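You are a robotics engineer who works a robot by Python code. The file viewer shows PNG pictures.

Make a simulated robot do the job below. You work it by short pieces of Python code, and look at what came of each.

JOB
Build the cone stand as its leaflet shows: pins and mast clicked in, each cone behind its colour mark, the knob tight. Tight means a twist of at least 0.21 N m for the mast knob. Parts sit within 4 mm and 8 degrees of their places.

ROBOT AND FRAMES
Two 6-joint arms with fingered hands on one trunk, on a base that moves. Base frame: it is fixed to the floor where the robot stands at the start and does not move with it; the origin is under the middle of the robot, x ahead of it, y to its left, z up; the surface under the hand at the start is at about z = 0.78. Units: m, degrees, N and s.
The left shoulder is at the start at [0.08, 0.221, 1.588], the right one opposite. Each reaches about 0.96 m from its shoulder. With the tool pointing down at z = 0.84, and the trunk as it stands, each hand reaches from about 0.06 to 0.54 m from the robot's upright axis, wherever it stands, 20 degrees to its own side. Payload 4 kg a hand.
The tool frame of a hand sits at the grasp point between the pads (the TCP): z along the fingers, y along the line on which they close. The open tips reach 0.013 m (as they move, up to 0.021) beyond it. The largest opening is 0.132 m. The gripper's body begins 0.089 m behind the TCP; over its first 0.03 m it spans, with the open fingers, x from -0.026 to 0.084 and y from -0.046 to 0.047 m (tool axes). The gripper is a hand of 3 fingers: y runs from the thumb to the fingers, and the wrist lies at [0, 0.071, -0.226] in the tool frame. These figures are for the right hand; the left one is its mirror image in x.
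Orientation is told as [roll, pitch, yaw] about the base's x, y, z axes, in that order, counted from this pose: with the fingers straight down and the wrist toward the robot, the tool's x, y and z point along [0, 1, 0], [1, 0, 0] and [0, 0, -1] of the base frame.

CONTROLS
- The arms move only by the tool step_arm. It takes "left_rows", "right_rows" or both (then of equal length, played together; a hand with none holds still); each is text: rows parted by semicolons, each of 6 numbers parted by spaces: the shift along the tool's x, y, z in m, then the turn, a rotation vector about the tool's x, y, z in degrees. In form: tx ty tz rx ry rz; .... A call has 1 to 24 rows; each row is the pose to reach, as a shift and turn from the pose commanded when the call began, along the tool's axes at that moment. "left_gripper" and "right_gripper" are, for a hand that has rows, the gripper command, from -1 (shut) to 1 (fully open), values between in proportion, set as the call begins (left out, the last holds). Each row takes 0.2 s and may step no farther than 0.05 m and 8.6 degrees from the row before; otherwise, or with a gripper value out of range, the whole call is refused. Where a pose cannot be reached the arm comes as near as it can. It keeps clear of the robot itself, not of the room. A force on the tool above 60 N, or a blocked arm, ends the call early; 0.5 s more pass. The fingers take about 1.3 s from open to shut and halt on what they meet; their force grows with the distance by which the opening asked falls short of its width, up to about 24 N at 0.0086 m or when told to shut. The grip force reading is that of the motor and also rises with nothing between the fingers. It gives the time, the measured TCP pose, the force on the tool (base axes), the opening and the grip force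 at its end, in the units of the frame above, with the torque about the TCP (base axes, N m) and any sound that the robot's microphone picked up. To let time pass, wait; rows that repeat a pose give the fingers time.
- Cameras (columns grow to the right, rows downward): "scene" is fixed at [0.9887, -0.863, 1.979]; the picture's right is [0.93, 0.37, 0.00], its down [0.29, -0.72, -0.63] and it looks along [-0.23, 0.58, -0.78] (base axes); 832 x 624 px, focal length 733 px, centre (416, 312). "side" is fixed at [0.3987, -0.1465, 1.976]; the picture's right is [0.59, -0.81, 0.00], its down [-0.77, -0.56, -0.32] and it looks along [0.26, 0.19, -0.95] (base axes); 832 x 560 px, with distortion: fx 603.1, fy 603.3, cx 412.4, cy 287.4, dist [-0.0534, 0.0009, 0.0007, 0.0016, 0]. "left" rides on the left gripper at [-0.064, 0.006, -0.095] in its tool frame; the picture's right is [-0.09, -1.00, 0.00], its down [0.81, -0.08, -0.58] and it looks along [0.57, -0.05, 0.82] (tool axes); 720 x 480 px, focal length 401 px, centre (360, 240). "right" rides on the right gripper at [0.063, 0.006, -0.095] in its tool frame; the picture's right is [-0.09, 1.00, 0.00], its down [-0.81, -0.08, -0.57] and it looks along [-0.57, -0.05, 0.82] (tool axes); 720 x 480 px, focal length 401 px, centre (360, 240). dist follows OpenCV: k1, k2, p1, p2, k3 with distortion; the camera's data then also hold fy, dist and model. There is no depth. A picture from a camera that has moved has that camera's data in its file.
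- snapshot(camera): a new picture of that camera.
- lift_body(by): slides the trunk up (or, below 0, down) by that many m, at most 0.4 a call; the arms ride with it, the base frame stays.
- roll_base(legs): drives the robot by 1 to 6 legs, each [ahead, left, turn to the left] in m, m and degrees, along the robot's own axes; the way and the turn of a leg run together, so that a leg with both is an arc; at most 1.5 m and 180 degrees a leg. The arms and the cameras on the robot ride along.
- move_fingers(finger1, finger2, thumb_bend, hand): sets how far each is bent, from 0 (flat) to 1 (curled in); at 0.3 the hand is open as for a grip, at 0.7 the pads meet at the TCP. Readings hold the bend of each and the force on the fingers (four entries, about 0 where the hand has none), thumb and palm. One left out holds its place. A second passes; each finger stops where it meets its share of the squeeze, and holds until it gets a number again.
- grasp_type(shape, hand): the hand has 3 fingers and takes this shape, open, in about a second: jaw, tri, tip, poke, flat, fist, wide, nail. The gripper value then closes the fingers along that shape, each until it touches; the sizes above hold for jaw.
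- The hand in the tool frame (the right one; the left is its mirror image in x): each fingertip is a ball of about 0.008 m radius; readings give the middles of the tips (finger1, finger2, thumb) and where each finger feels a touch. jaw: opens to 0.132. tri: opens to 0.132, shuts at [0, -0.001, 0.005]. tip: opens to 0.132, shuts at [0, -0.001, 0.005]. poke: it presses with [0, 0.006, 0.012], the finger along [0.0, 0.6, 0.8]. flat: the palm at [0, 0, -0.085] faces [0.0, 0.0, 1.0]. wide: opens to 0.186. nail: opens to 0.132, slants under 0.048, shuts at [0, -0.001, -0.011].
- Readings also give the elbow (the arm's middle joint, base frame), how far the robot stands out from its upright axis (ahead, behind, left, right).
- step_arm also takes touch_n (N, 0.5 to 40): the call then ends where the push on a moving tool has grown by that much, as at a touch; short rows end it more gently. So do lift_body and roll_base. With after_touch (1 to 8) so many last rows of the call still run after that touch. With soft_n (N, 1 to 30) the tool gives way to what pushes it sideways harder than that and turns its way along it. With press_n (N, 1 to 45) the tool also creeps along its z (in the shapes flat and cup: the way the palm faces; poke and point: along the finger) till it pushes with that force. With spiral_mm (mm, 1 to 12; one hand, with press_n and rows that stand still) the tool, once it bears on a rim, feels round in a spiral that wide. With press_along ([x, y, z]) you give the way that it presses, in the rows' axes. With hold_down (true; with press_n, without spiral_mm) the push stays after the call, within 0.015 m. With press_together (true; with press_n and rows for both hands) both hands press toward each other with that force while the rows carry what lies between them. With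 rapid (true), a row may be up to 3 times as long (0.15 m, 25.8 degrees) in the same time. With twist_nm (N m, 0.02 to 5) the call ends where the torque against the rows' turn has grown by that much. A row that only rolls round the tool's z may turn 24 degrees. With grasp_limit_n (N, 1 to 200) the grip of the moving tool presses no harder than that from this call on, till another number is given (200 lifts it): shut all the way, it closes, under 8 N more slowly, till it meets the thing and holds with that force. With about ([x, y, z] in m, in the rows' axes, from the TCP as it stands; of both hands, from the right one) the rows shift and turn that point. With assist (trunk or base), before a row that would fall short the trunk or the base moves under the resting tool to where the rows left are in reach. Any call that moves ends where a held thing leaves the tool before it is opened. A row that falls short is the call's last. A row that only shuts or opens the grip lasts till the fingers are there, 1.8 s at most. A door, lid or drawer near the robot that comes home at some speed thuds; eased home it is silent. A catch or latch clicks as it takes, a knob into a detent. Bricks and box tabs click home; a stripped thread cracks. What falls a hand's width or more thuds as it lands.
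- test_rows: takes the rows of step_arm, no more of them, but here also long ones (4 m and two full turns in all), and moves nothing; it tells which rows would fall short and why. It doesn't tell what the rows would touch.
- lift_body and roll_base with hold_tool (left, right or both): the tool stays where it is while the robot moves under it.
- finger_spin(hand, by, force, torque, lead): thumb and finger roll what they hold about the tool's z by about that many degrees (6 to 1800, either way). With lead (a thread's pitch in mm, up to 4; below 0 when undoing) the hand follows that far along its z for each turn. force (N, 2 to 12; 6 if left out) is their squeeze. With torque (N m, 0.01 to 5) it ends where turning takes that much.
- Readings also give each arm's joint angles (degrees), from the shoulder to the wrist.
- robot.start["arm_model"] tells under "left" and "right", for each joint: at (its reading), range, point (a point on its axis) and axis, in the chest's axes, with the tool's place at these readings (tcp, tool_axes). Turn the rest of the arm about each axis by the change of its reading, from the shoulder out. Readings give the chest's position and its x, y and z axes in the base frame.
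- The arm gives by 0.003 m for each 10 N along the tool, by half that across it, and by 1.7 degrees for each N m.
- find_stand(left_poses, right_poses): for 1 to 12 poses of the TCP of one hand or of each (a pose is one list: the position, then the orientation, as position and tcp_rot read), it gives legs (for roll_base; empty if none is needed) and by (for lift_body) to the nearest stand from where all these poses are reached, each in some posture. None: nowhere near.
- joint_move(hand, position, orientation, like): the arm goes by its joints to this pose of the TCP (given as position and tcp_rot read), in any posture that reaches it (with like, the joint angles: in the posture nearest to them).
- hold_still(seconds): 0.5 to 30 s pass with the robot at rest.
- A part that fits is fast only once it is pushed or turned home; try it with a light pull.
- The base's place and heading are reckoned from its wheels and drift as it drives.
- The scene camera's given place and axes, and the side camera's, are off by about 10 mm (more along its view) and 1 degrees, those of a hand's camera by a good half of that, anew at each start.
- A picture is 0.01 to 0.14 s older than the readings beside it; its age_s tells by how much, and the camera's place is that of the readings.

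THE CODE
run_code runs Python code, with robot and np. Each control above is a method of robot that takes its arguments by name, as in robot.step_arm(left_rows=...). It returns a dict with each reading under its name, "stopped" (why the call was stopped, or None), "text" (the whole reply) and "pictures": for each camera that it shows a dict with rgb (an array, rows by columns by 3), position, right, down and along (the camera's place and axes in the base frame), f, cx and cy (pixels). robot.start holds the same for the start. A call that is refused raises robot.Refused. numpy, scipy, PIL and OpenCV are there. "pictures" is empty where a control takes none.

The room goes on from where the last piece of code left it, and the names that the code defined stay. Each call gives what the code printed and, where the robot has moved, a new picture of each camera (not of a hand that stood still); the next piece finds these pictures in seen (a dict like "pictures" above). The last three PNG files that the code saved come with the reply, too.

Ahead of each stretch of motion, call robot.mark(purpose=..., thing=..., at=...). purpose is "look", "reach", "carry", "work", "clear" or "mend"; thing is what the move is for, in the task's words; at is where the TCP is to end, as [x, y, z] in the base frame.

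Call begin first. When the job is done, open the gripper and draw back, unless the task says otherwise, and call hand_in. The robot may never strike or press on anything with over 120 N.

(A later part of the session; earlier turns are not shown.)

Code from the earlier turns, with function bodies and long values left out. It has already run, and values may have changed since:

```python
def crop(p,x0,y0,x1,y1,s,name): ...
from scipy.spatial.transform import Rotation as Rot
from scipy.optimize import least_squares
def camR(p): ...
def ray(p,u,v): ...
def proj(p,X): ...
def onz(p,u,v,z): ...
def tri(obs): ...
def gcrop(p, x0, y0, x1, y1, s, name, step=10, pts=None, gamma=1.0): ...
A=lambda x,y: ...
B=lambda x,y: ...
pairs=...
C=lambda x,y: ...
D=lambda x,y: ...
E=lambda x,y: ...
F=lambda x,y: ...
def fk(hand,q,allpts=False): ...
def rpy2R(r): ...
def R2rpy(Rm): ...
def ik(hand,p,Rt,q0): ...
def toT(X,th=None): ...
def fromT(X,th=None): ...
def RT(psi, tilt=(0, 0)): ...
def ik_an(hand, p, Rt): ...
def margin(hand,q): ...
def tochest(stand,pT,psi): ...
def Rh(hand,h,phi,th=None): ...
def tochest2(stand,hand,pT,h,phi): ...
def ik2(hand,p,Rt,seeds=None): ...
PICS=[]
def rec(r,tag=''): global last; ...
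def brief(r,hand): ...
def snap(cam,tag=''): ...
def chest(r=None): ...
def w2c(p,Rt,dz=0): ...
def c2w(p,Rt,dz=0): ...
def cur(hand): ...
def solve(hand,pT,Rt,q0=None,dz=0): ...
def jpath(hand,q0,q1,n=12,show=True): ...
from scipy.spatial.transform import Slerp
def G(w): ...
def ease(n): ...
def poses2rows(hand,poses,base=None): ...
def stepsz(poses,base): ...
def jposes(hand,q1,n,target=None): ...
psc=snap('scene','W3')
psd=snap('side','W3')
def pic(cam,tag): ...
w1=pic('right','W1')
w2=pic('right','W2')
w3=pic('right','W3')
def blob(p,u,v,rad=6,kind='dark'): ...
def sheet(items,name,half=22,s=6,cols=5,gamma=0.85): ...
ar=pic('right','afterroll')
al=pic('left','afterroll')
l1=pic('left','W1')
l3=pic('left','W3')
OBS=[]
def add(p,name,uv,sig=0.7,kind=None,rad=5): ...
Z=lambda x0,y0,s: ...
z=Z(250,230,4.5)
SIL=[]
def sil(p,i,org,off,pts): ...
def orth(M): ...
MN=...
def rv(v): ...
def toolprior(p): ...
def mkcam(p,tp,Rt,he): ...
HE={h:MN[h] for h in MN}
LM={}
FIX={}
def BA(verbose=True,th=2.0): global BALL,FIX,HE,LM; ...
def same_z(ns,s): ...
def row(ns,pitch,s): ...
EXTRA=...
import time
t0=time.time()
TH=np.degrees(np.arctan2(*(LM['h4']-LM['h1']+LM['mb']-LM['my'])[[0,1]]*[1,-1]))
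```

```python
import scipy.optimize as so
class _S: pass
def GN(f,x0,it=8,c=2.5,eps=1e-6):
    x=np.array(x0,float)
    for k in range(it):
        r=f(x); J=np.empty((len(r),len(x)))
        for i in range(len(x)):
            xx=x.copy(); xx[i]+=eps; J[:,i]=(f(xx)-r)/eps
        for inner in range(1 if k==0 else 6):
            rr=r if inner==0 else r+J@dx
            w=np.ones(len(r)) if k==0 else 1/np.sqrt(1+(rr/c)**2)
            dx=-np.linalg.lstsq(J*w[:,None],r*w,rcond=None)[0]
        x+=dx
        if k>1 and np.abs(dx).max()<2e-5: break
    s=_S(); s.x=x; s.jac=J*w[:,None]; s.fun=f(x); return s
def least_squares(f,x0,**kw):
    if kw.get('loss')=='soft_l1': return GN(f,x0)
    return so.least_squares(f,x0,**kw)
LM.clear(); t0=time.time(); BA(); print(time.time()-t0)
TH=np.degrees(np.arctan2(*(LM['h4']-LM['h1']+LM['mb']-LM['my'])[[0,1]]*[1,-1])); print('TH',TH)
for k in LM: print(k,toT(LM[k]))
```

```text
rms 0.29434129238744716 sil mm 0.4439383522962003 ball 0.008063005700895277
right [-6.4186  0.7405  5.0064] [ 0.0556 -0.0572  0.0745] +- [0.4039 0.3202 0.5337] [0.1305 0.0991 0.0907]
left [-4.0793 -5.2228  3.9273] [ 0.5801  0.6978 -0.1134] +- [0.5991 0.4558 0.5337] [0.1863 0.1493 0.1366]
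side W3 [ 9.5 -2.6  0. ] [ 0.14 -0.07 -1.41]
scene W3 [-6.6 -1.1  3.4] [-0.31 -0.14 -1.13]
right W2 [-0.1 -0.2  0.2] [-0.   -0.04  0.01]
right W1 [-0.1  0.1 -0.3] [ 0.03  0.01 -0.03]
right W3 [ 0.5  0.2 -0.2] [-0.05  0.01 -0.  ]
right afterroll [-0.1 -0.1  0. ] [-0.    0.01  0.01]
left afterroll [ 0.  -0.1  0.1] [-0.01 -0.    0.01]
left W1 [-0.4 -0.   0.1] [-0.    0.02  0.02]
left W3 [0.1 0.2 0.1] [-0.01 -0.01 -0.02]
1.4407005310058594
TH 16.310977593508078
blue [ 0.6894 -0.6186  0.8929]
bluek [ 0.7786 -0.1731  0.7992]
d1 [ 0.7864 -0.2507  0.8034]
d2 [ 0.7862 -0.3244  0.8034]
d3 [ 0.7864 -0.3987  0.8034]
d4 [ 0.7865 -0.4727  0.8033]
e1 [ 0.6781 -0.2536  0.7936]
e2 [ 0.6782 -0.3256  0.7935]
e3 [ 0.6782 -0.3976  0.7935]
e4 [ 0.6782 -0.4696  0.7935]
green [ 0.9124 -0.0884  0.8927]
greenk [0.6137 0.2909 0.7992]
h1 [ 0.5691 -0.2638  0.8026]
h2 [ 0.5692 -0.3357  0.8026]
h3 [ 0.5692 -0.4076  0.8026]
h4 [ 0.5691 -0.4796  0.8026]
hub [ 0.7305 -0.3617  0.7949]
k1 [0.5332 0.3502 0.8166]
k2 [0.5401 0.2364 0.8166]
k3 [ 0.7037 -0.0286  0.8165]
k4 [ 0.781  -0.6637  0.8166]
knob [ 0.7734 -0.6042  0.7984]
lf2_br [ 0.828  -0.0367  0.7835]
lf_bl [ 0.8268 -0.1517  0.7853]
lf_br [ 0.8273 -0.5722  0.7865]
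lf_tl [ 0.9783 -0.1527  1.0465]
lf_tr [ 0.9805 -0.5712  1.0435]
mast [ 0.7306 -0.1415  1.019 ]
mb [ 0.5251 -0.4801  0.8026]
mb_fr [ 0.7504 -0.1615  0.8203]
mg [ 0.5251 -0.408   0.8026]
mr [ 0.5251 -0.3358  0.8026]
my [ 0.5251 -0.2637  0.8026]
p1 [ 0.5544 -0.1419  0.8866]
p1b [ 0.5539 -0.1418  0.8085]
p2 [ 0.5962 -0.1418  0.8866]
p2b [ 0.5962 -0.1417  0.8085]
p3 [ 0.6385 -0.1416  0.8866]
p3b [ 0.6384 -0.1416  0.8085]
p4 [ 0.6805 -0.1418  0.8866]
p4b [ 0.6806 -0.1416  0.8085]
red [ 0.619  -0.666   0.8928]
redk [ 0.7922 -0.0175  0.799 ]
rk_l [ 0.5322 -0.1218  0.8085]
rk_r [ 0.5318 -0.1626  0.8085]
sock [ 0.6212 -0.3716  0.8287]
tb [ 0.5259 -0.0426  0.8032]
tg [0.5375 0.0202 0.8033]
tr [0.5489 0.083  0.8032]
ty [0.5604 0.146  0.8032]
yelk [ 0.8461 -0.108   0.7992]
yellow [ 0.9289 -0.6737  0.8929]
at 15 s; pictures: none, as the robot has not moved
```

```python
EST={'right':w3['tool'],'left':l3['tool']}
def T(k,d=(0,0,0)): return toT(LM[k])+np.array(d)
def curve(base,wps,v=0.22,w=34,blend=0.04,nmin=3,nmax=24):
    # wps: list of (table position, R or None); rounded corners, eased ends
    pts=[base[0]]+[fromT(p) for p,_ in wps]; Rs=[base[1]]+[R_ for _,R_ in wps]
    dense=[pts[0]]; marks=[0]
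    for i in range(1,len(pts)):
        if i<len(pts)-1:
            a,b,c=pts[i-1],pts[i],pts[i+1]; bl=blend[i-1] if hasattr(blend,'__len__') else blend
            la=np.linalg.norm(b-a); lb=np.linalg.norm(c-b)
            s=b+(a-b)/la*min(bl,la*(0.95 if i==1 else 0.5)); e=b+(c-b)/lb*min(bl,lb*(0.95 if i==len(pts)-2 else 0.5))
            d0=dense[-1]; dense+=[d0+(s-d0)*t for t in np.linspace(0,1,21)[1:]]
            dense+=[(1-t)**2*s+2*t*(1-t)*b+t*t*e for t in np.linspace(0,1,21)[1:]]; marks.append(len(dense)-11)
        else:
            d0=dense[-1]; dense+=[d0+(pts[i]-d0)*t for t in np.linspace(0,1,21)[1:]]; marks.append(len(dense)-1)
    dense=np.array(dense); L=np.r_[0,np.cumsum(np.linalg.norm(np.diff(dense,axis=0),axis=1)+1e-9)]
    if Rs[-1] is None: Rs[-1]=[R_ for R_ in Rs if R_ is not None][-1]
    ks=[(L[m],R_) for m,R_ in zip(marks,Rs) if R_ is not None]
    sl=Slerp([k[0] for k in ks],Rot.from_matrix([k[1] for k in ks])); Rd=sl(np.clip(L,ks[0][0],ks[-1][0]))
    dA=np.degrees((Rd[:-1].inv()*Rd[1:]).magnitude()); tt=np.r_[0,np.cumsum(np.maximum(np.diff(L)/v,dA/w))]
    n=int(np.clip(np.ceil(tt[-1]*1.3/0.2),nmin,nmax)); out=[]
    for s in ease(n):
        l_=np.interp(s*tt[-1],tt,L); out.append((np.array([np.interp(l_,L,dense[:,j]) for j in range(3)]),sl(np.clip(l_,ks[0][0],ks[-1][0])).as_matrix()))
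    return out
def sounds(r):
    for l in r['text'].split('\n'):
        k=l.split(':')[0]
        if not any(k.startswith(x) for x in('left_','right_','clock','trunk travel','robot x','stands out','chest','left joints','right joints')): print('  >>',l)
def after(hand,r,target=None,tag=''):
    rec(r,tag); p=snap(hand,tag); tp,Rt=toolprior(p)
    if target is not None and not r['stopped']:
        print('   reading-target mm',np.round((toT(tp)-toT(target[0]))*1000,1),'deg',np.round(toT(Rot.from_matrix(Rt@target[1].T).as_rotvec(degrees=True)),2))
        if np.linalg.norm(tp-target[0])<0.0025: tp=0.6*tp+0.4*target[0]
    EST[hand]=(tp,Rt); p['tool']=(tp,Rt); p['cal']=mkcam(p,tp,Rt,HE[hand])
    brief(r,hand); sounds(r); return p
def go(hand,wps,purpose=None,thing=None,grip=None,tag='',test=True,v=0.22,w=34,blend=0.04,nmin=3,hold=0,**kw):
    base=EST[hand]; ps=curve(base,wps,v,w,blend,nmin); ps=ps+[ps[-1]]*hold
    rows=poses2rows(hand,ps,base)
    if test:
        t=robot.test_rows(**{hand+'_rows':rows})['text']
        if not t.startswith('every row'): print(t); raise RuntimeError('not in reach')
    if purpose: robot.mark(purpose=purpose,thing=thing,at=[float(x) for x in ps[-1][0]])
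    a={hand+'_rows':rows}; a.update(kw)
    if grip is not None: a[hand+'_gripper']=grip
    return after(hand,robot.step_arm(**a),ps[-1],tag)
def marks(p,Xs): return [proj(p['cal'],X) for X in Xs]
RP=Rh('right',0,90)
g1=T('p1b'); g1=np.array([g1[0]-0.0045,g1[1],0.858])
p=go('right',[(g1-[0.045,0,-0.004],RP),(g1,RP)],'reach','pin',grip=G(0.024),tag='g1',v=0.12)
tp,Rt=EST['right']
gcrop(p,240,60,480,480,2.8,'a.png',pts=marks(p,[LM['p1'],LM['p1b'],LM['p2'],LM['p3'],LM['p4'],LM['rk_l'],LM['rk_r']]+[tp+Rt@t for t in p['tips']]))
```

```text
reading-target mm [-1.5  0.  -1.3] deg [-0.14 -0.05  0.27]
right t 16.6 stopped None T [ 0.5476 -0.1416  0.8564] rot [90.1, -0.2, -73.4] F [-0.2, -0.7, -0.8] M [0.03, -0.02, -0.02] open 0.0238 gf 0.0 ff [0.0, 0.1, 0.0, 0.0, 0.0, 0.0] q [-70.0, 5.4, 0.0, 55.3, 50.4, 41.5, 47.7]
at 17 s; pictures: scene, right, side, a.png
```

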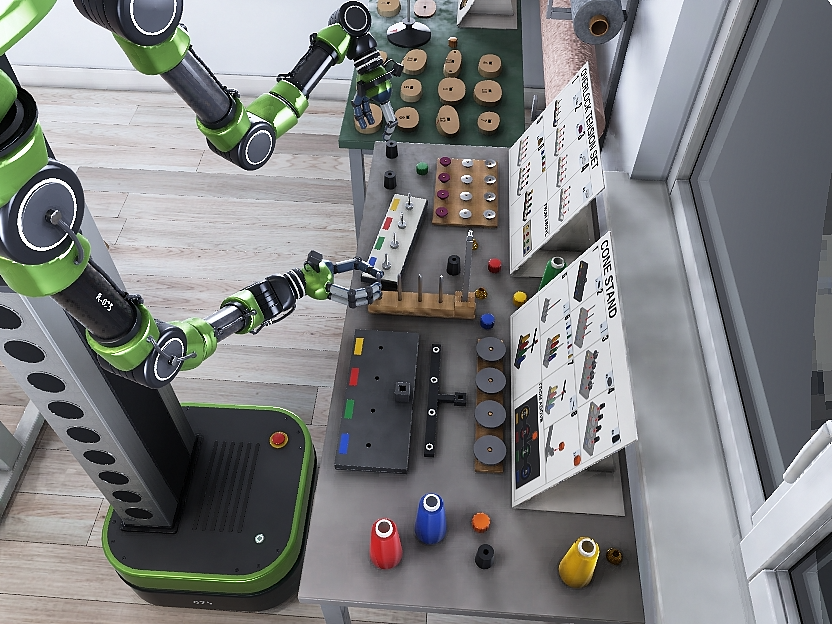

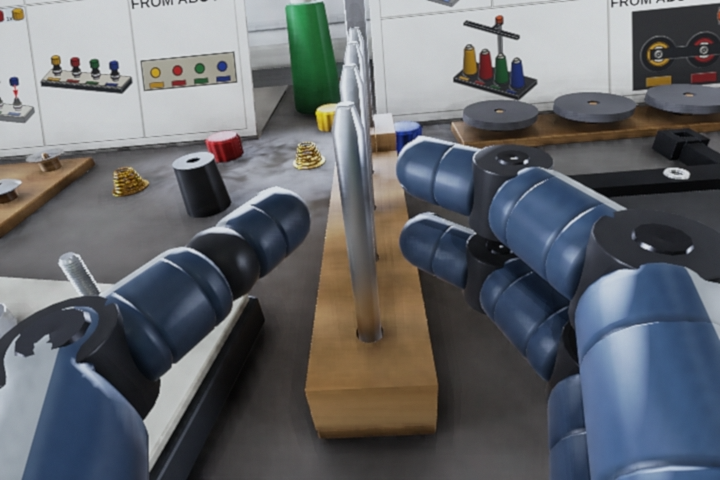

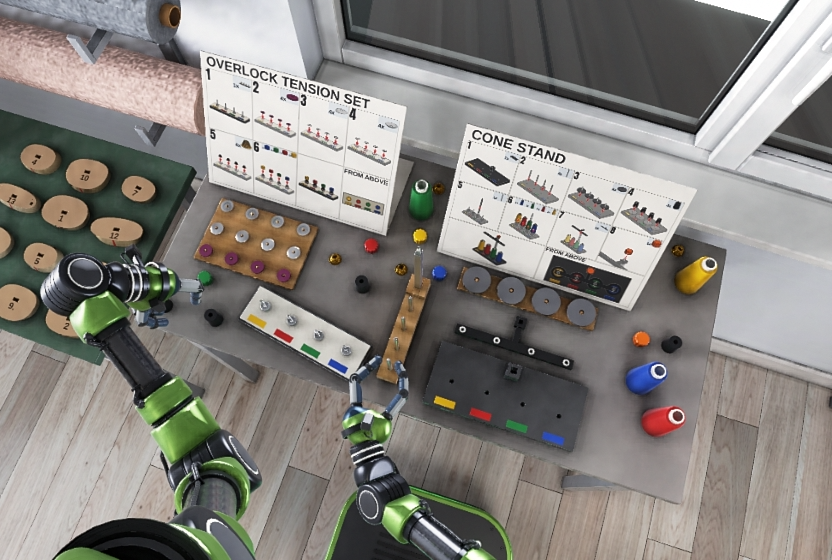

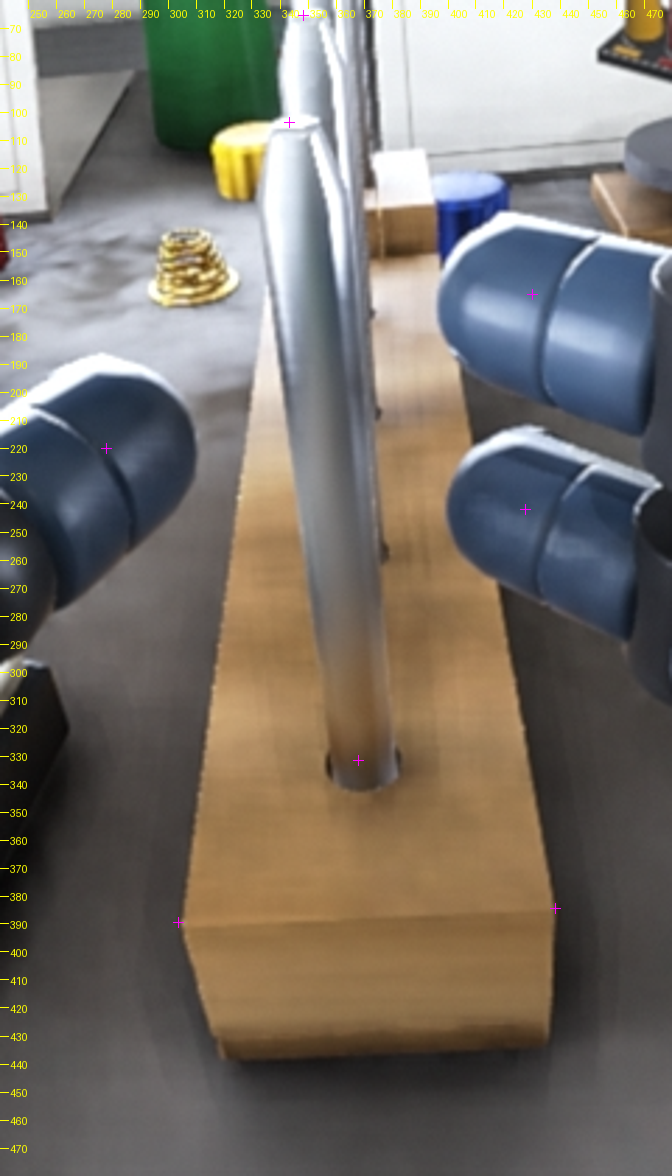

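```python
def locate(p,obs,keep=True):
    hand=p['cam']; tp0,R0_=toolprior(p)
    def f(x):
        c=mkcam(p,tp0+x[:3],rv(x[3:])@R0_,HE[hand])
        return np.r_[np.concatenate([(proj(c,LM[n])-uv)/s for n,uv,s in obs]),x[:3]/0.0008,x[3:]/np.radians(0.12)]
    s=GN(f,np.zeros(6)); tp,Rt=tp0+s.x[:3],rv(s.x[3:])@R0_
    p['tool']=(tp,Rt); p['cal']=mkcam(p,tp,Rt,HE[hand]); EST[hand]=(tp,Rt)
    print('located T',toT(tp),'shift mm',np.round(toT(s.x[:3])*1000,1),np.round(np.degrees(s.x[3:]),2),{n:np.round(proj(p['cal'],LM[n])-uv,1).tolist() for n,uv,_ in obs})
    if keep:
        for n,uv,sg in obs: OBS.append((p,n,uv[0],uv[1],sg))
def intool(hand,X): tp,Rt=EST[hand]; return Rt.T@(np.array(X)-tp)
z=Z(240,60,2.8)
locate(p,[('p1',z(293,124),1),('p1b',z(364,767),1),('rk_l',z(184,926),1),('rk_r',z(555,909),1),('k3',blob(p,196.5,157.5,7),0.7),('e1',blob(p,677,173.5,17,'ring'),1)])
print(intool('right',LM['p1']),intool('right',LM['p1b']),p['tips'])
```

```text
located T [ 0.5486 -0.1413  0.8574] shift mm [0.7 0.4 0.7] [0.05 0.03 0.09] {'p1': [0.3, 0.3], 'p1b': [-0.6, -1.9], 'rk_l': [-0.6, -0.7], 'rk_r': [1.5, 0.3], 'k3': [-0.7, 0.3], 'e1': [-123.6, 9.1]}
[0.0292 0.0006 0.0058] [-0.0489  0.0004  0.0053] [[ 0.0122  0.0207  0.0051]
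 [-0.0118  0.0202  0.0048]
 [-0.0001 -0.0213  0.0041]]
at 17 s; pictures: none, as the robot has not moved
```

```python
OBS[:]=[o for o in OBS if not(o[0] is p and o[1]=='e1')]
pg1=p
def nudge(hand,dT,purpose=None,thing=None,grip=None,n=1,tag='',hold=0,dR=None,**kw):
    tp,Rt=EST[hand]; d=fromT(dT); rvv=np.zeros(3) if dR is None else np.radians(fromT(dR))
    ps=[(tp+d*s,rv(rvv*s)@Rt) for s in np.arange(1,n+1)/n]; ps+=[ps[-1]]*hold
    if purpose: robot.mark(purpose=purpose,thing=thing,at=[float(x) for x in ps[-1][0]])
    a={hand+'_rows':poses2rows(hand,ps,(tp,Rt))}; a.update(kw)
    if grip is not None: a[hand+'_gripper']=grip
    return after(hand,robot.step_arm(**a),ps[-1],tag)
p=nudge('right',(0.0007,0,0),grip=-1,tag='g1c')
print(p['tips'])
tp,Rt=EST['right']
gcrop(p,240,60,480,480,2.8,'a.png',pts=marks(p,[LM['p1'],LM['p1b'],LM['rk_l'],LM['rk_r']]+[tp+Rt@t for t in p['tips']]))
```

```text
reading-target mm [-1.5 -0.7 -0.5] deg [-0.06  0.06 -0.1 ]
right t 18.1 stopped None T [ 0.5475 -0.1419  0.8566] rot [90.0, -0.2, -73.4] F [0.0, 0.9, -0.5] M [0.03, 0.03, 0.02] open 0.0049 gf 24.2 ff [11.0, 10.8, 0.1, 0.0, 21.3, 0.0] q [-69.9, 5.3, 0.0, 55.5, 50.5, 41.4, 47.5]
[[ 0.0126  0.0096  0.0053]
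 [-0.012   0.0105  0.0055]
 [ 0.0001 -0.0088  0.0036]]
at 18 s; pictures: scene, right, side, a.png
```

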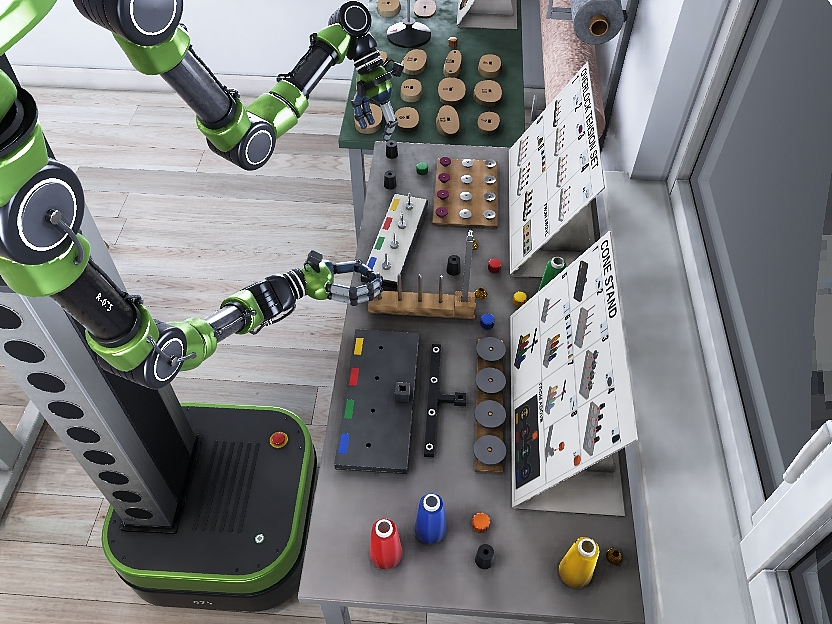

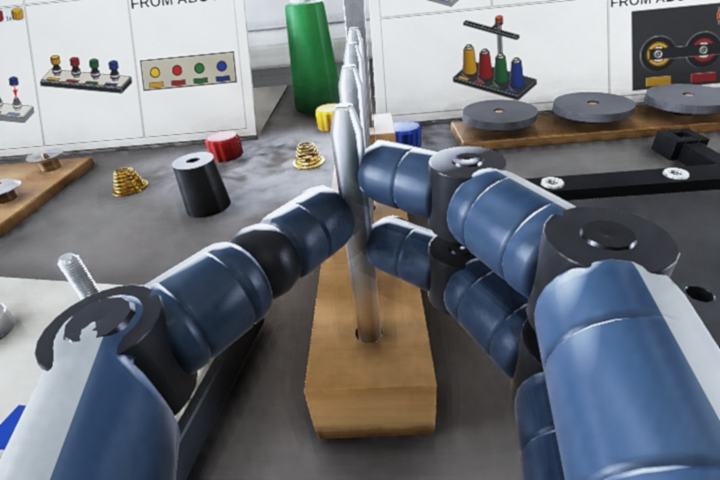

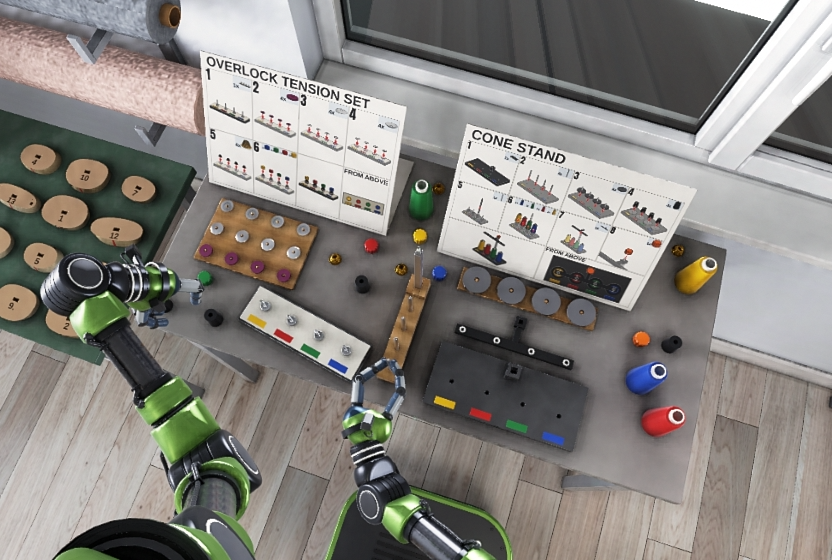

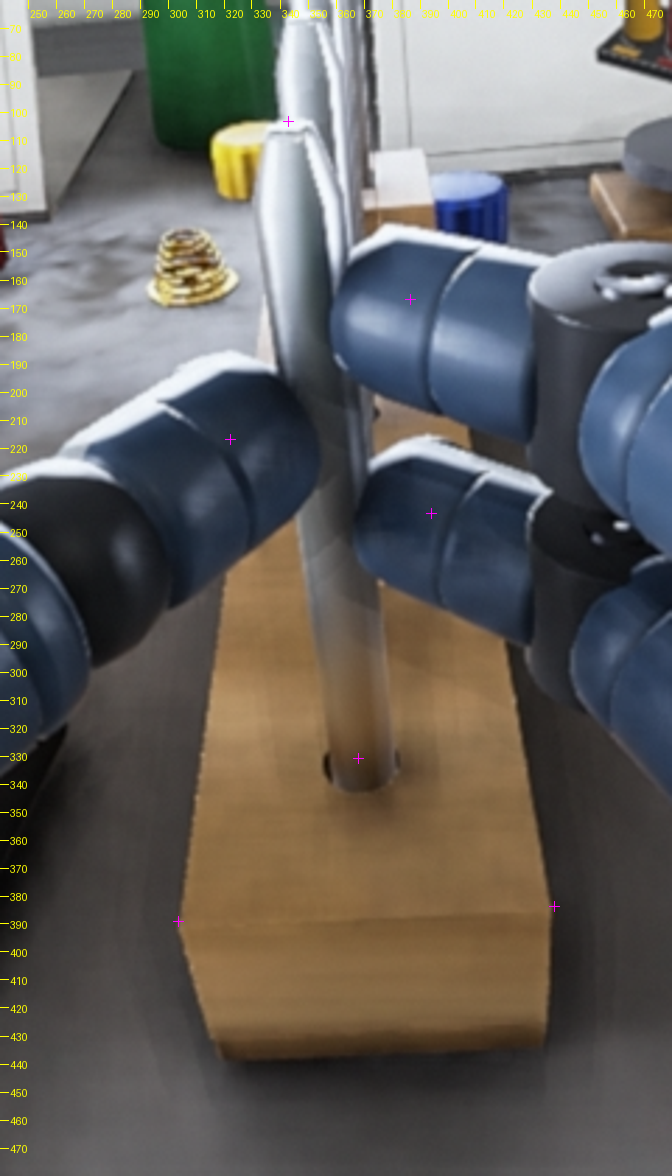

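```python
locate(p,[('p1b',z(361,768),1.2),('rk_l',z(181,927),1),('rk_r',z(551,911),1),('k3',blob(p,195.5,157.5,7),0.7),('e2',blob(p,676,173.5,17,'ring'),1),('e1',blob(p,553,183,15,'ring'),1),('h1',blob(p,700,294,20),1.5)])
pg1c=p
c=toT(EST['right'][0]); h=T('h1',(-0.005,0.0004,0))
p=go('right',[(c+[0,0,0.052],RP),((h[0],h[1],0.905),RP),((h[0],h[1],0.889),RP)],'carry','pin',tag='o1',v=0.14,blend=[0.02,0.015])
print(p['tips'])
gcrop(p,240,60,480,480,2.8,'a.png',pts=marks(p,[LM['h1'],LM['my']]))
```

```text
located T [ 0.5486 -0.1417  0.8578] shift mm [0.8 0.4 0.9] [ 0.01 -0.    0.09] {'p1b': [-0.6, -1.5], 'rk_l': [-0.5, -0.3], 'rk_r': [1.7, 0.4], 'k3': [-0.4, 0.4], 'e2': [-0.3, 0.6], 'e1': [0.9, -1.0], 'h1': [-1.5, -0.2]}
   reading-target mm [ 0.  -0.9 -0.9] deg [ 0.1  -0.25 -0.12]
right t 20.6 stopped None T [ 0.5633 -0.2649  0.8884] rot [90.3, 0.0, -73.8] F [0.7, -0.7, 0.3] M [0.0, 0.04, 0.02] open 0.005 gf 24.3 ff [10.8, 10.8, 0.0, 0.0, 21.1, 0.0] q [-57.6, -13.6, 0.0, 80.9, 40.9, 29.4, 52.8]
[[ 0.0119  0.0088  0.005 ]
 [-0.012   0.0105  0.0055]
 [ 0.0001 -0.0088  0.0036]]
at 21 s; pictures: scene, right, side, a.png
```

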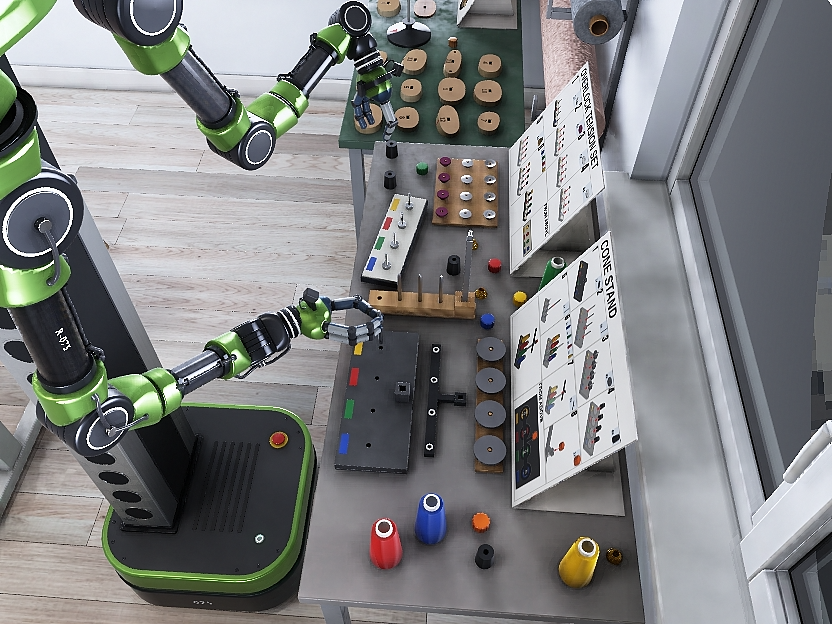

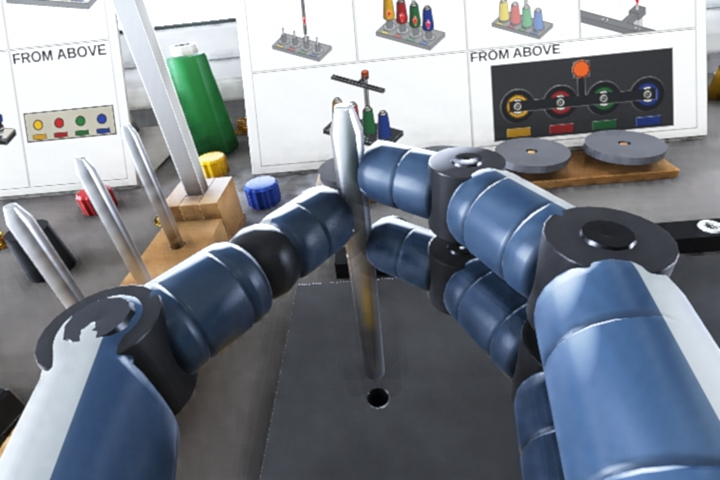

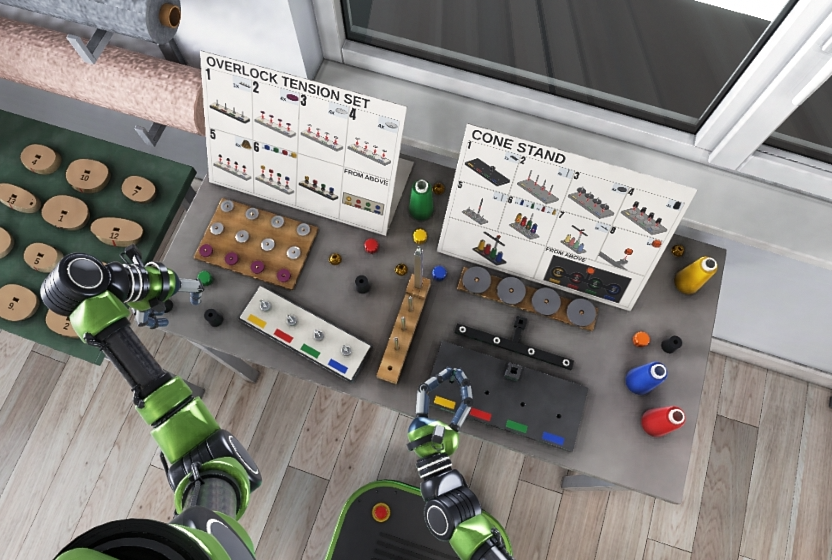

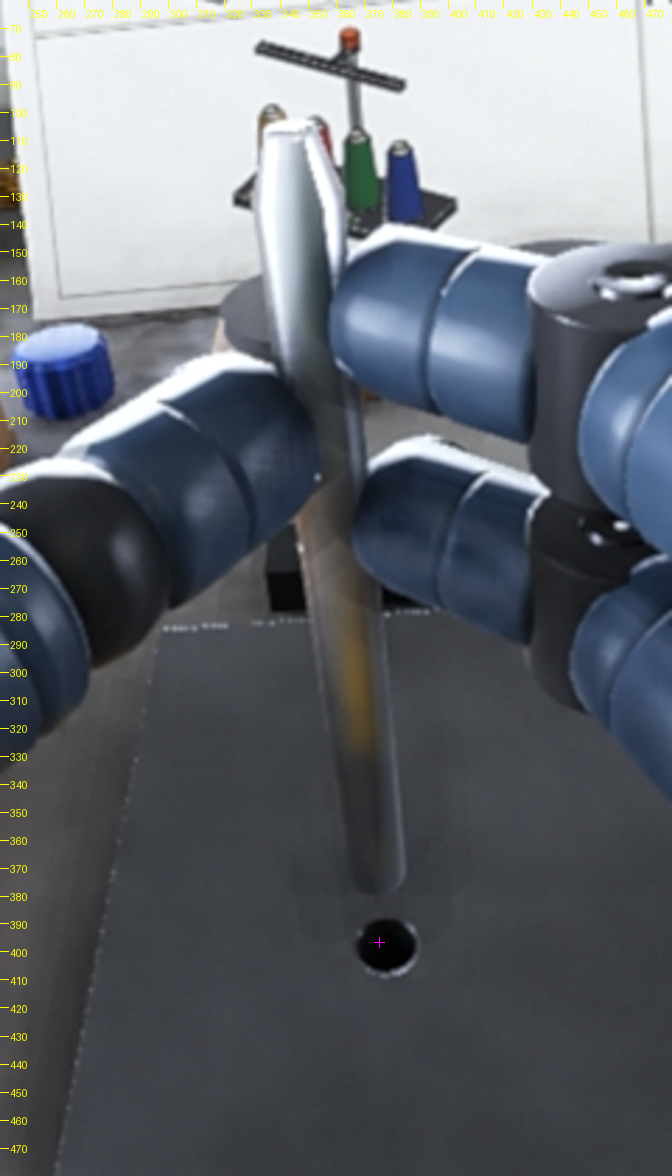

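```python
po1=p
gcrop(p,345,320,410,420,11,'a.png',step=5,gamma=0.6)
gcrop(pg1c,345,300,410,360,11,'b.png',step=5,gamma=0.8)
locate(p,[('h1',blob(p,378,398,15),0.6),('d3',(533,152),2),('d4',(624,143),2),('bluek',z(62,346),1.2),('lf_bl',z(35,319),1.2)],keep=False)
print(intool('right',LM['h1']))
def tray(hand,u,v):
    t,M=HE[hand]; d=M.T@np.array([(u-360)/400.6,(v-240)/400.6,1]); return t,d/np.linalg.norm(d)
def tplane(hand,u,v,ax,val):
    t,d=tray(hand,u,v); return t+d*(val-t[ax])/d[ax]
def tproj(hand,X):
    t,M=HE[hand]; q=M@(np.array(X)-t); return np.array([360+400.6*q[0]/q[2],240+400.6*q[1]/q[2]])
for uv in [z(374.5,850),z(363,767),z(289,129),z(302,210)]: print(tplane('right',*uv,2,0.005))
print(tplane('right',*z(378,894),2,0.005-0.0035))
```

```text
located T [ 0.5648 -0.2631  0.8882] shift mm [0.6 1.2 0. ] [0.01 0.03 0.04] {'h1': [-0.1, -0.2], 'd3': [-1.3, -0.3], 'd4': [0.2, 0.7], 'bluek': [-0.8, -0.3], 'lf_bl': [0.5, 1.4]}
[-0.0855  0.0009  0.004 ]
[-0.0657  0.0007  0.005 ]
[-0.0495  0.0004  0.005 ]
[0.0291 0.0002 0.005 ]
[0.0221 0.0005 0.005 ]
[-0.0703  0.0008  0.0015]
at 21 s; pictures: a.png, b.png
```

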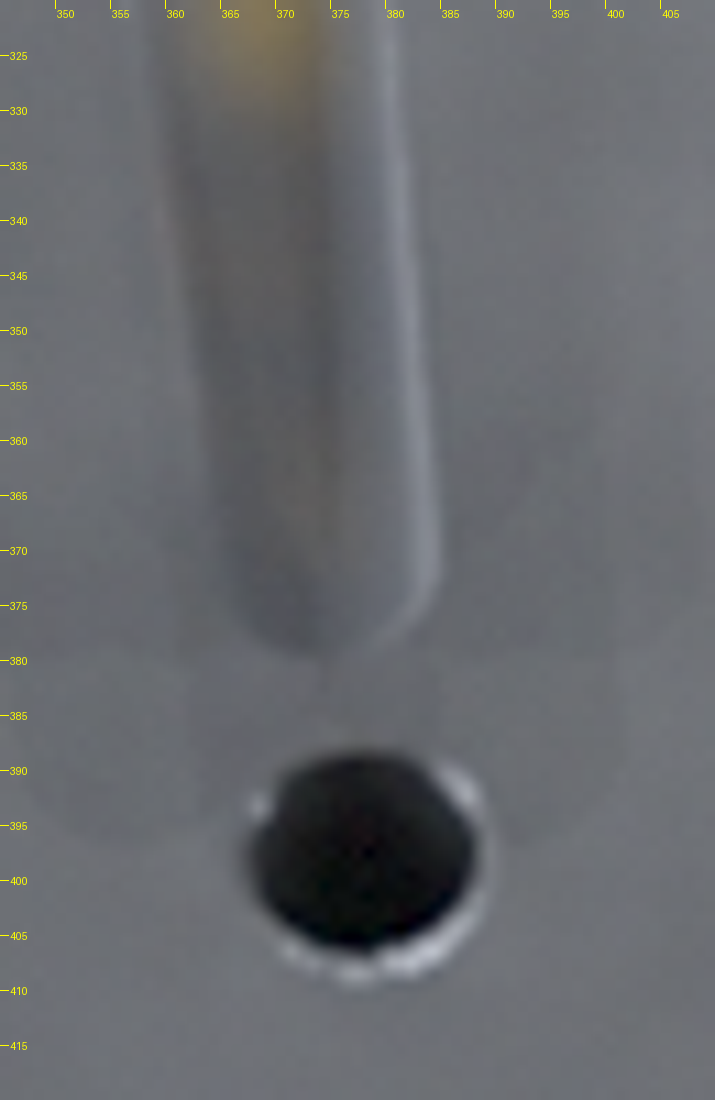

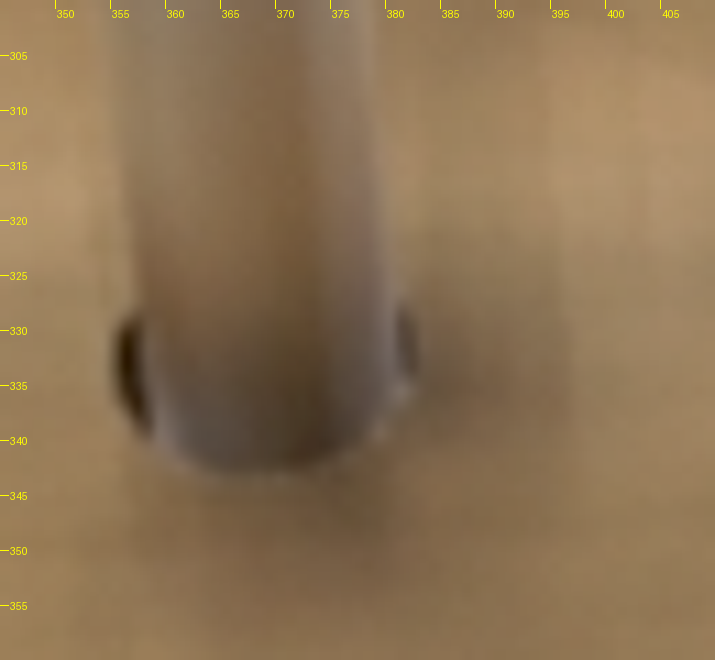

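```python
def steps(hand,ds,purpose=None,thing=None,grip=None,tag='',**kw):
    # ds: list of table-frame shifts from the present pose
    tp,Rt=EST[hand]; ps=[(tp+fromT(d),Rt) for d in ds]
    if purpose: robot.mark(purpose=purpose,thing=thing,at=[float(x) for x in ps[-1][0]])
    a={hand+'_rows':poses2rows(hand,ps,(tp,Rt))}; a.update(kw)
    if grip is not None: a[hand+'_gripper']=grip
    return after(hand,robot.step_arm(**a),ps[-1] if 'press_n' not in kw else None,tag)
p=steps('right',[(-0.001,0,-dz) for dz in (0.005,0.010,0.013,0.016,0.019,0.023,0.027,0.031)],'work','pin',tag='i1',touch_n=5)
gcrop(p,240,60,480,480,2.8,'a.png',pts=marks(p,[LM['h1']]),gamma=0.8)
```

```text
right t 22.9 stopped stopped in row 8 (right hand): the force on the tool changed by as much as was asked; the commanded pose now lies on the row's line, as far along as the tool got T [ 0.5623 -0.2629  0.8624] rot [90.1, 0.1, -73.8] F [-0.4, -0.2, 0.2] M [0.04, -0.01, 0.04] open 0.0049 gf 24.2 ff [11.0, 10.2, 0.0, 0.1, 21.1, 0.0] q [-57.8, -11.7, 0.0, 74.6, 36.7, 32.9, 57.9]
  >> stopped in row 8 (right hand): the force on the tool changed by as much as was asked; the commanded pose now lies on the row's line, as far along as the tool got
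at 23 s; pictures: scene, right, side, a.png
```

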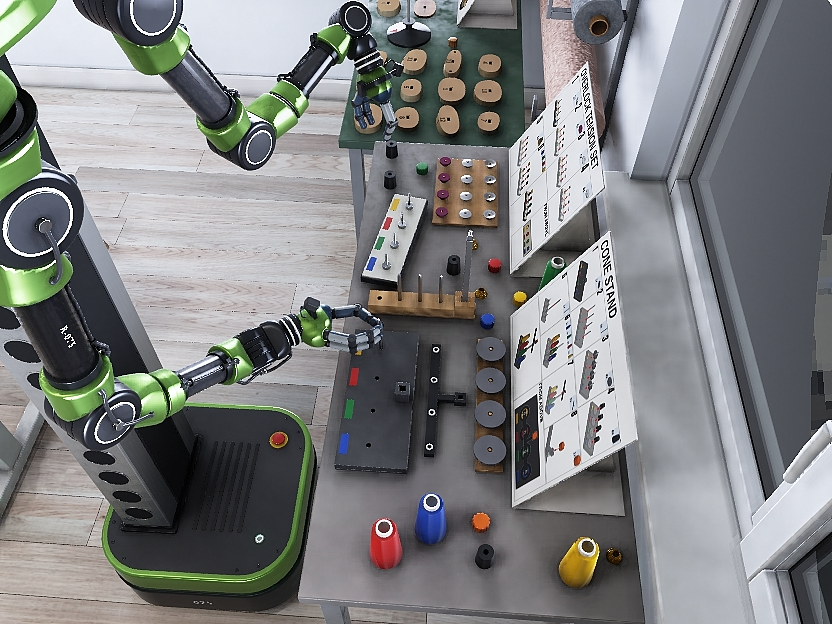

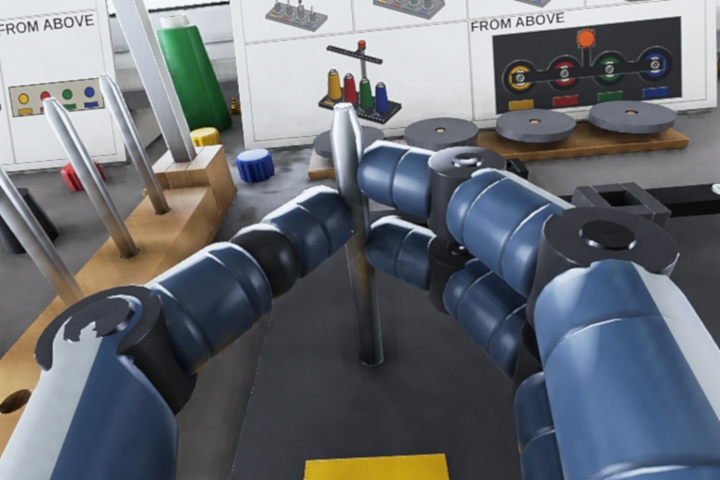

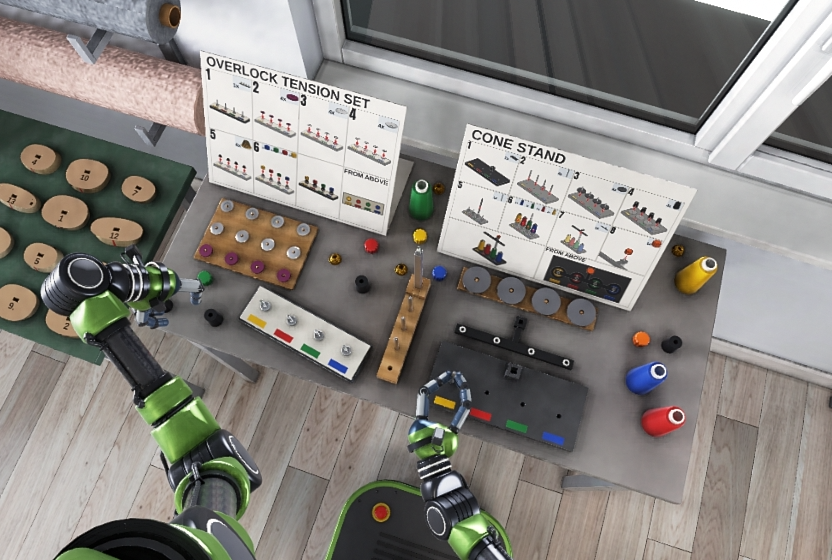

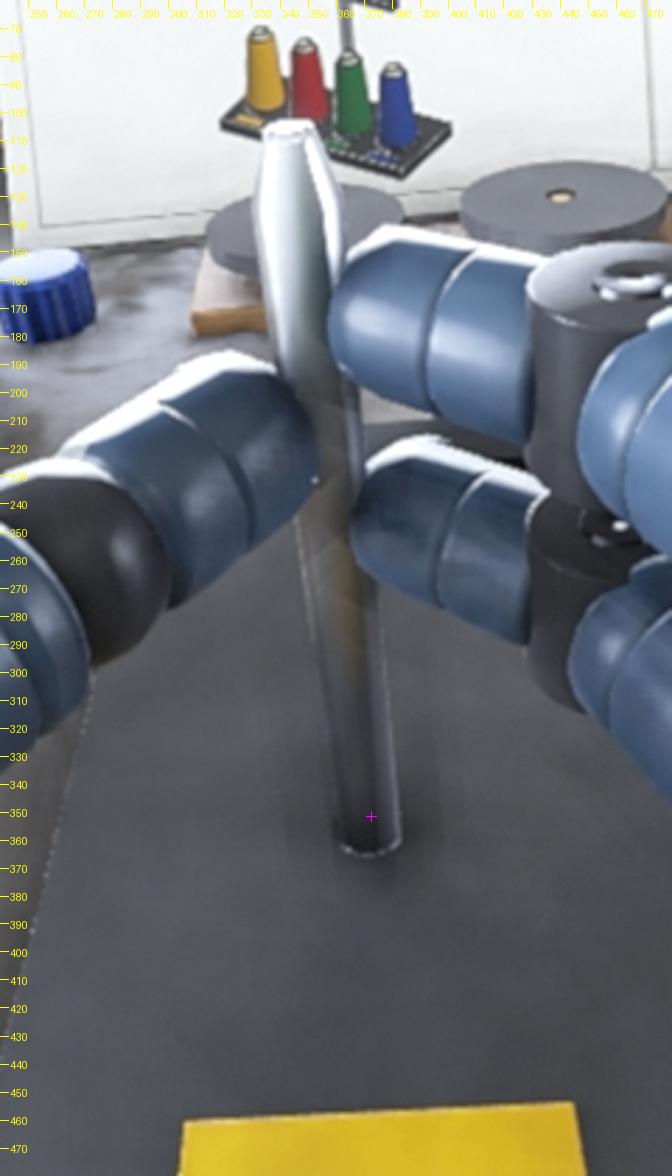

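```python
def down_axis(hand): return [float(x) for x in EST[hand][1].T@np.array([0,0,-1.])]
p=steps('right',[(0,0,0)]*5,'work','pin',tag='c1',press_n=15,press_along=down_axis('right'))
gcrop(p,240,60,480,480,2.8,'a.png',pts=marks(p,[LM['h1']]),gamma=0.8)
```

```text
right t 24.2 stopped None T [ 0.5632 -0.2637  0.8573] rot [90.8, 0.1, -73.9] F [0.7, -2.1, 11.3] M [-0.01, -0.1, 0.02] open 0.0049 gf 23.9 ff [10.3, 12.0, 0.0, 0.0, 20.9, 0.0] q [-57.8, -10.6, 0.0, 71.9, 34.8, 34.6, 59.7]
  >> heard: snap
at 24 s; pictures: scene, right, side, a.png
```

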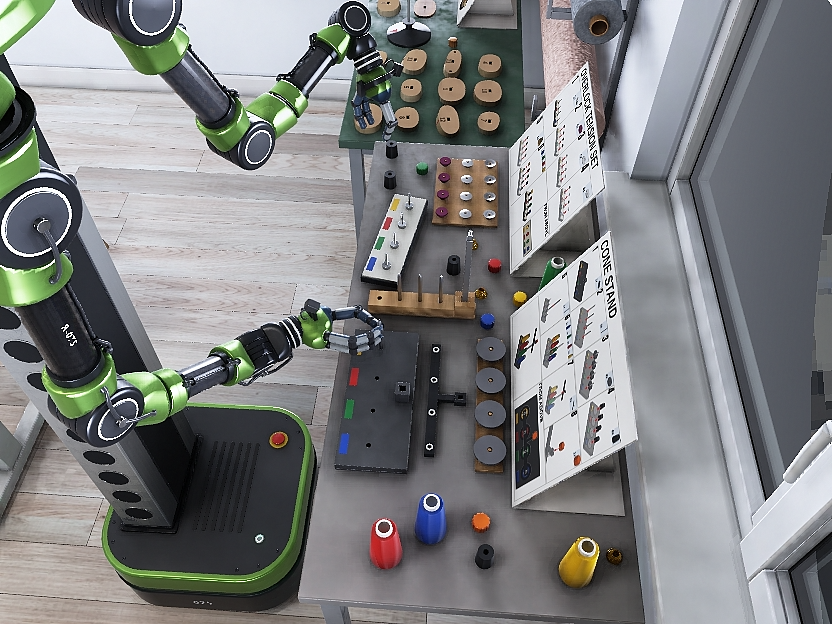

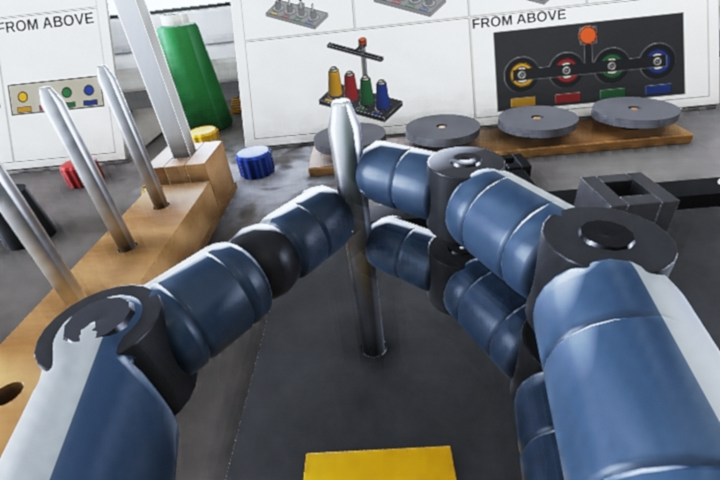

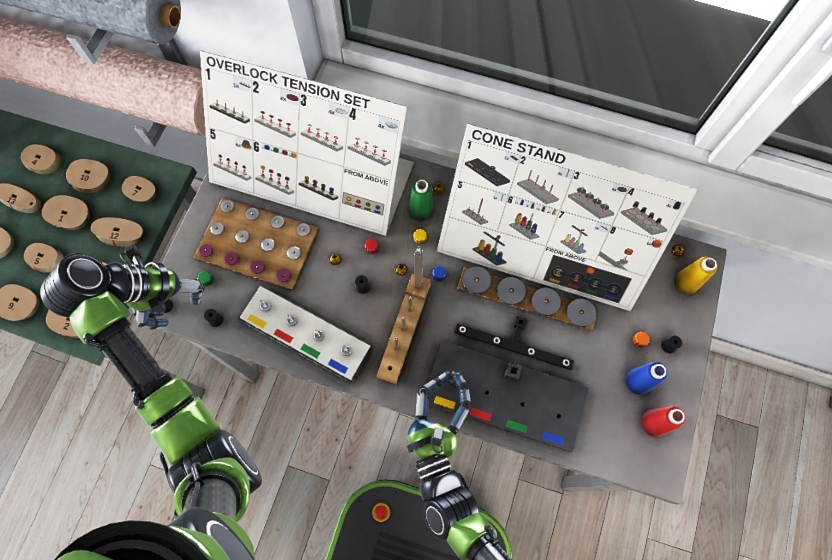

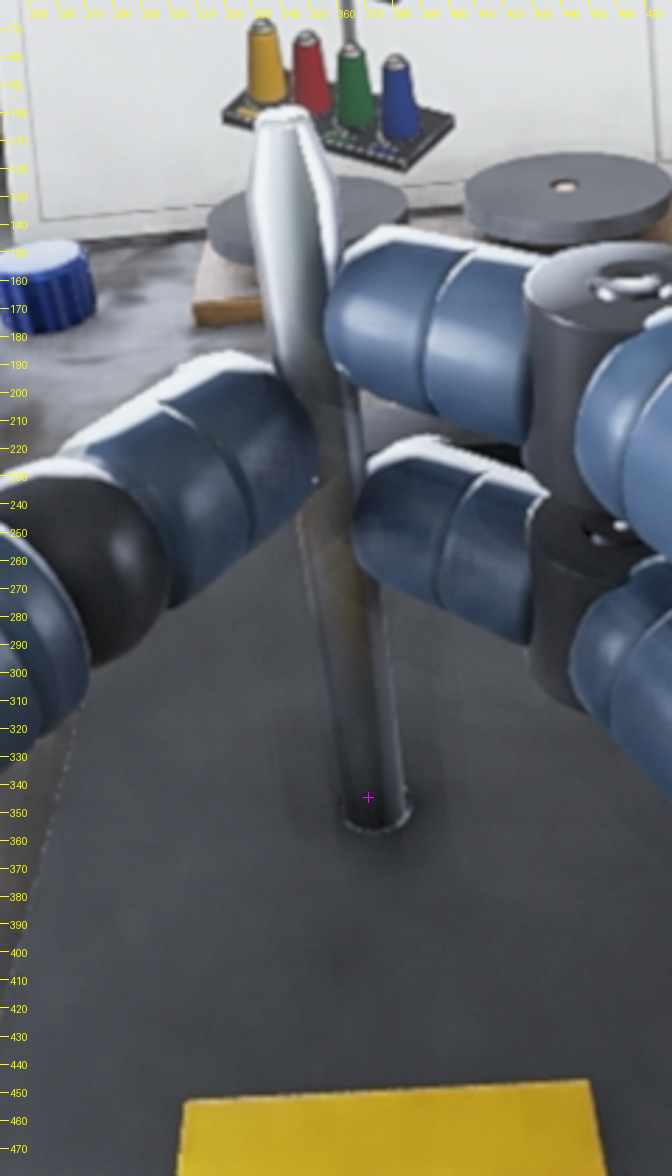

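```python
p=steps('right',[(0,0,0.0015),(0,0,0.003),(0,0,0.003),(0,0,0.003)],'work','pin',tag='t1')
```

```text
reading-target mm [ 1.7 -0.3 -2.7] deg [0.05 0.37 0.09]
right t 25.1 stopped None T [ 0.5651 -0.2632  0.8589] rot [90.4, 0.2, -73.8] F [-0.5, -1.1, 7.0] M [-0.02, -0.02, -0.02] open 0.0049 gf 23.7 ff [10.4, 11.3, 0.1, 0.0, 21.6, 0.1] q [-57.6, -10.8, 0.0, 72.4, 35.0, 34.1, 59.5]
at 25 s; pictures: scene, side
```

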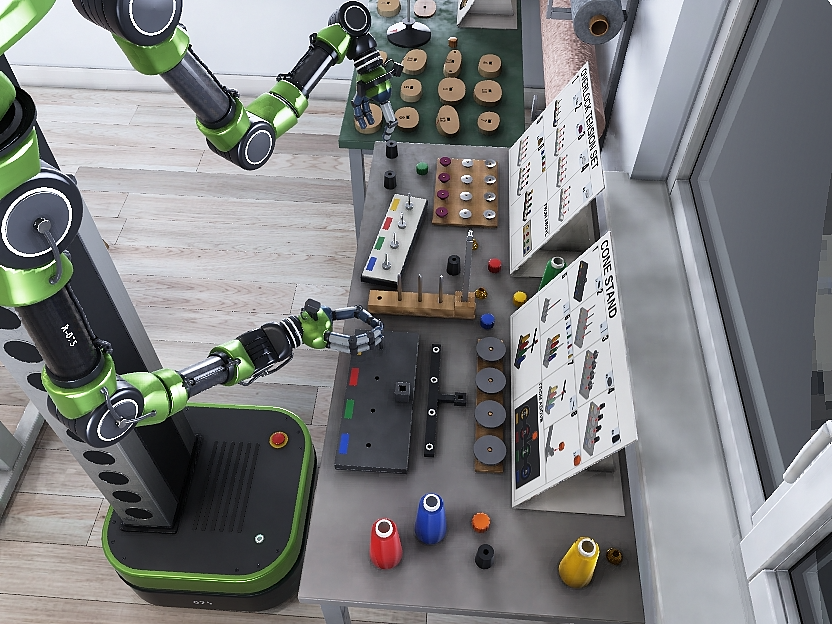

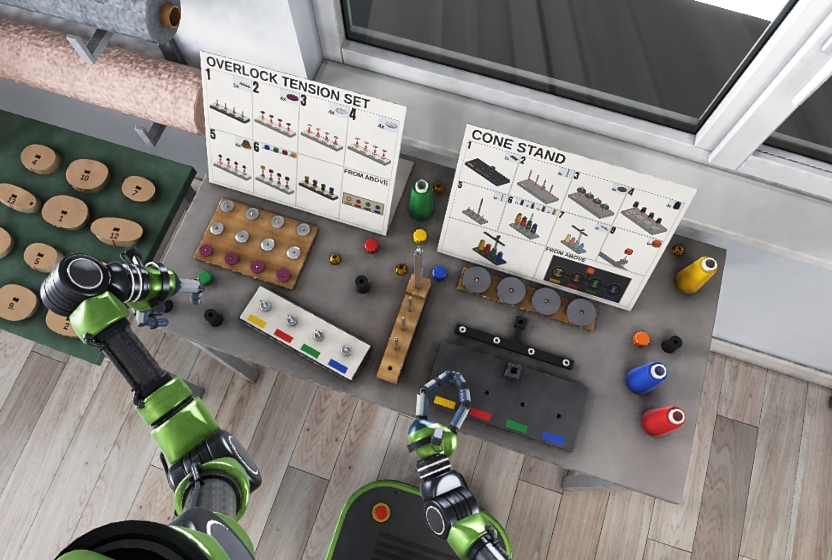

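```python
def up_axis(hand): return [-x for x in down_axis(hand)]
p=steps('right',[(0,0,0)]*5,'work','pin',tag='t1b',press_n=2.5,press_along=up_axis('right'))
gcrop(p,240,60,480,480,2.8,'a.png',pts=marks(p,[LM['h1']]),gamma=0.8)
```

```text
right t 26.5 stopped None T [ 0.5639 -0.2643  0.8598] rot [90.2, 0.1, -73.8] F [-0.3, -0.6, -3.3] M [-0.06, -0.01, -0.03] open 0.0049 gf 24.1 ff [10.1, 11.3, 0.0, 0.0, 21.7, 0.0] q [-57.8, -11.4, 0.0, 73.7, 36.1, 33.3, 58.5]
at 26 s; pictures: scene, side, a.png
```

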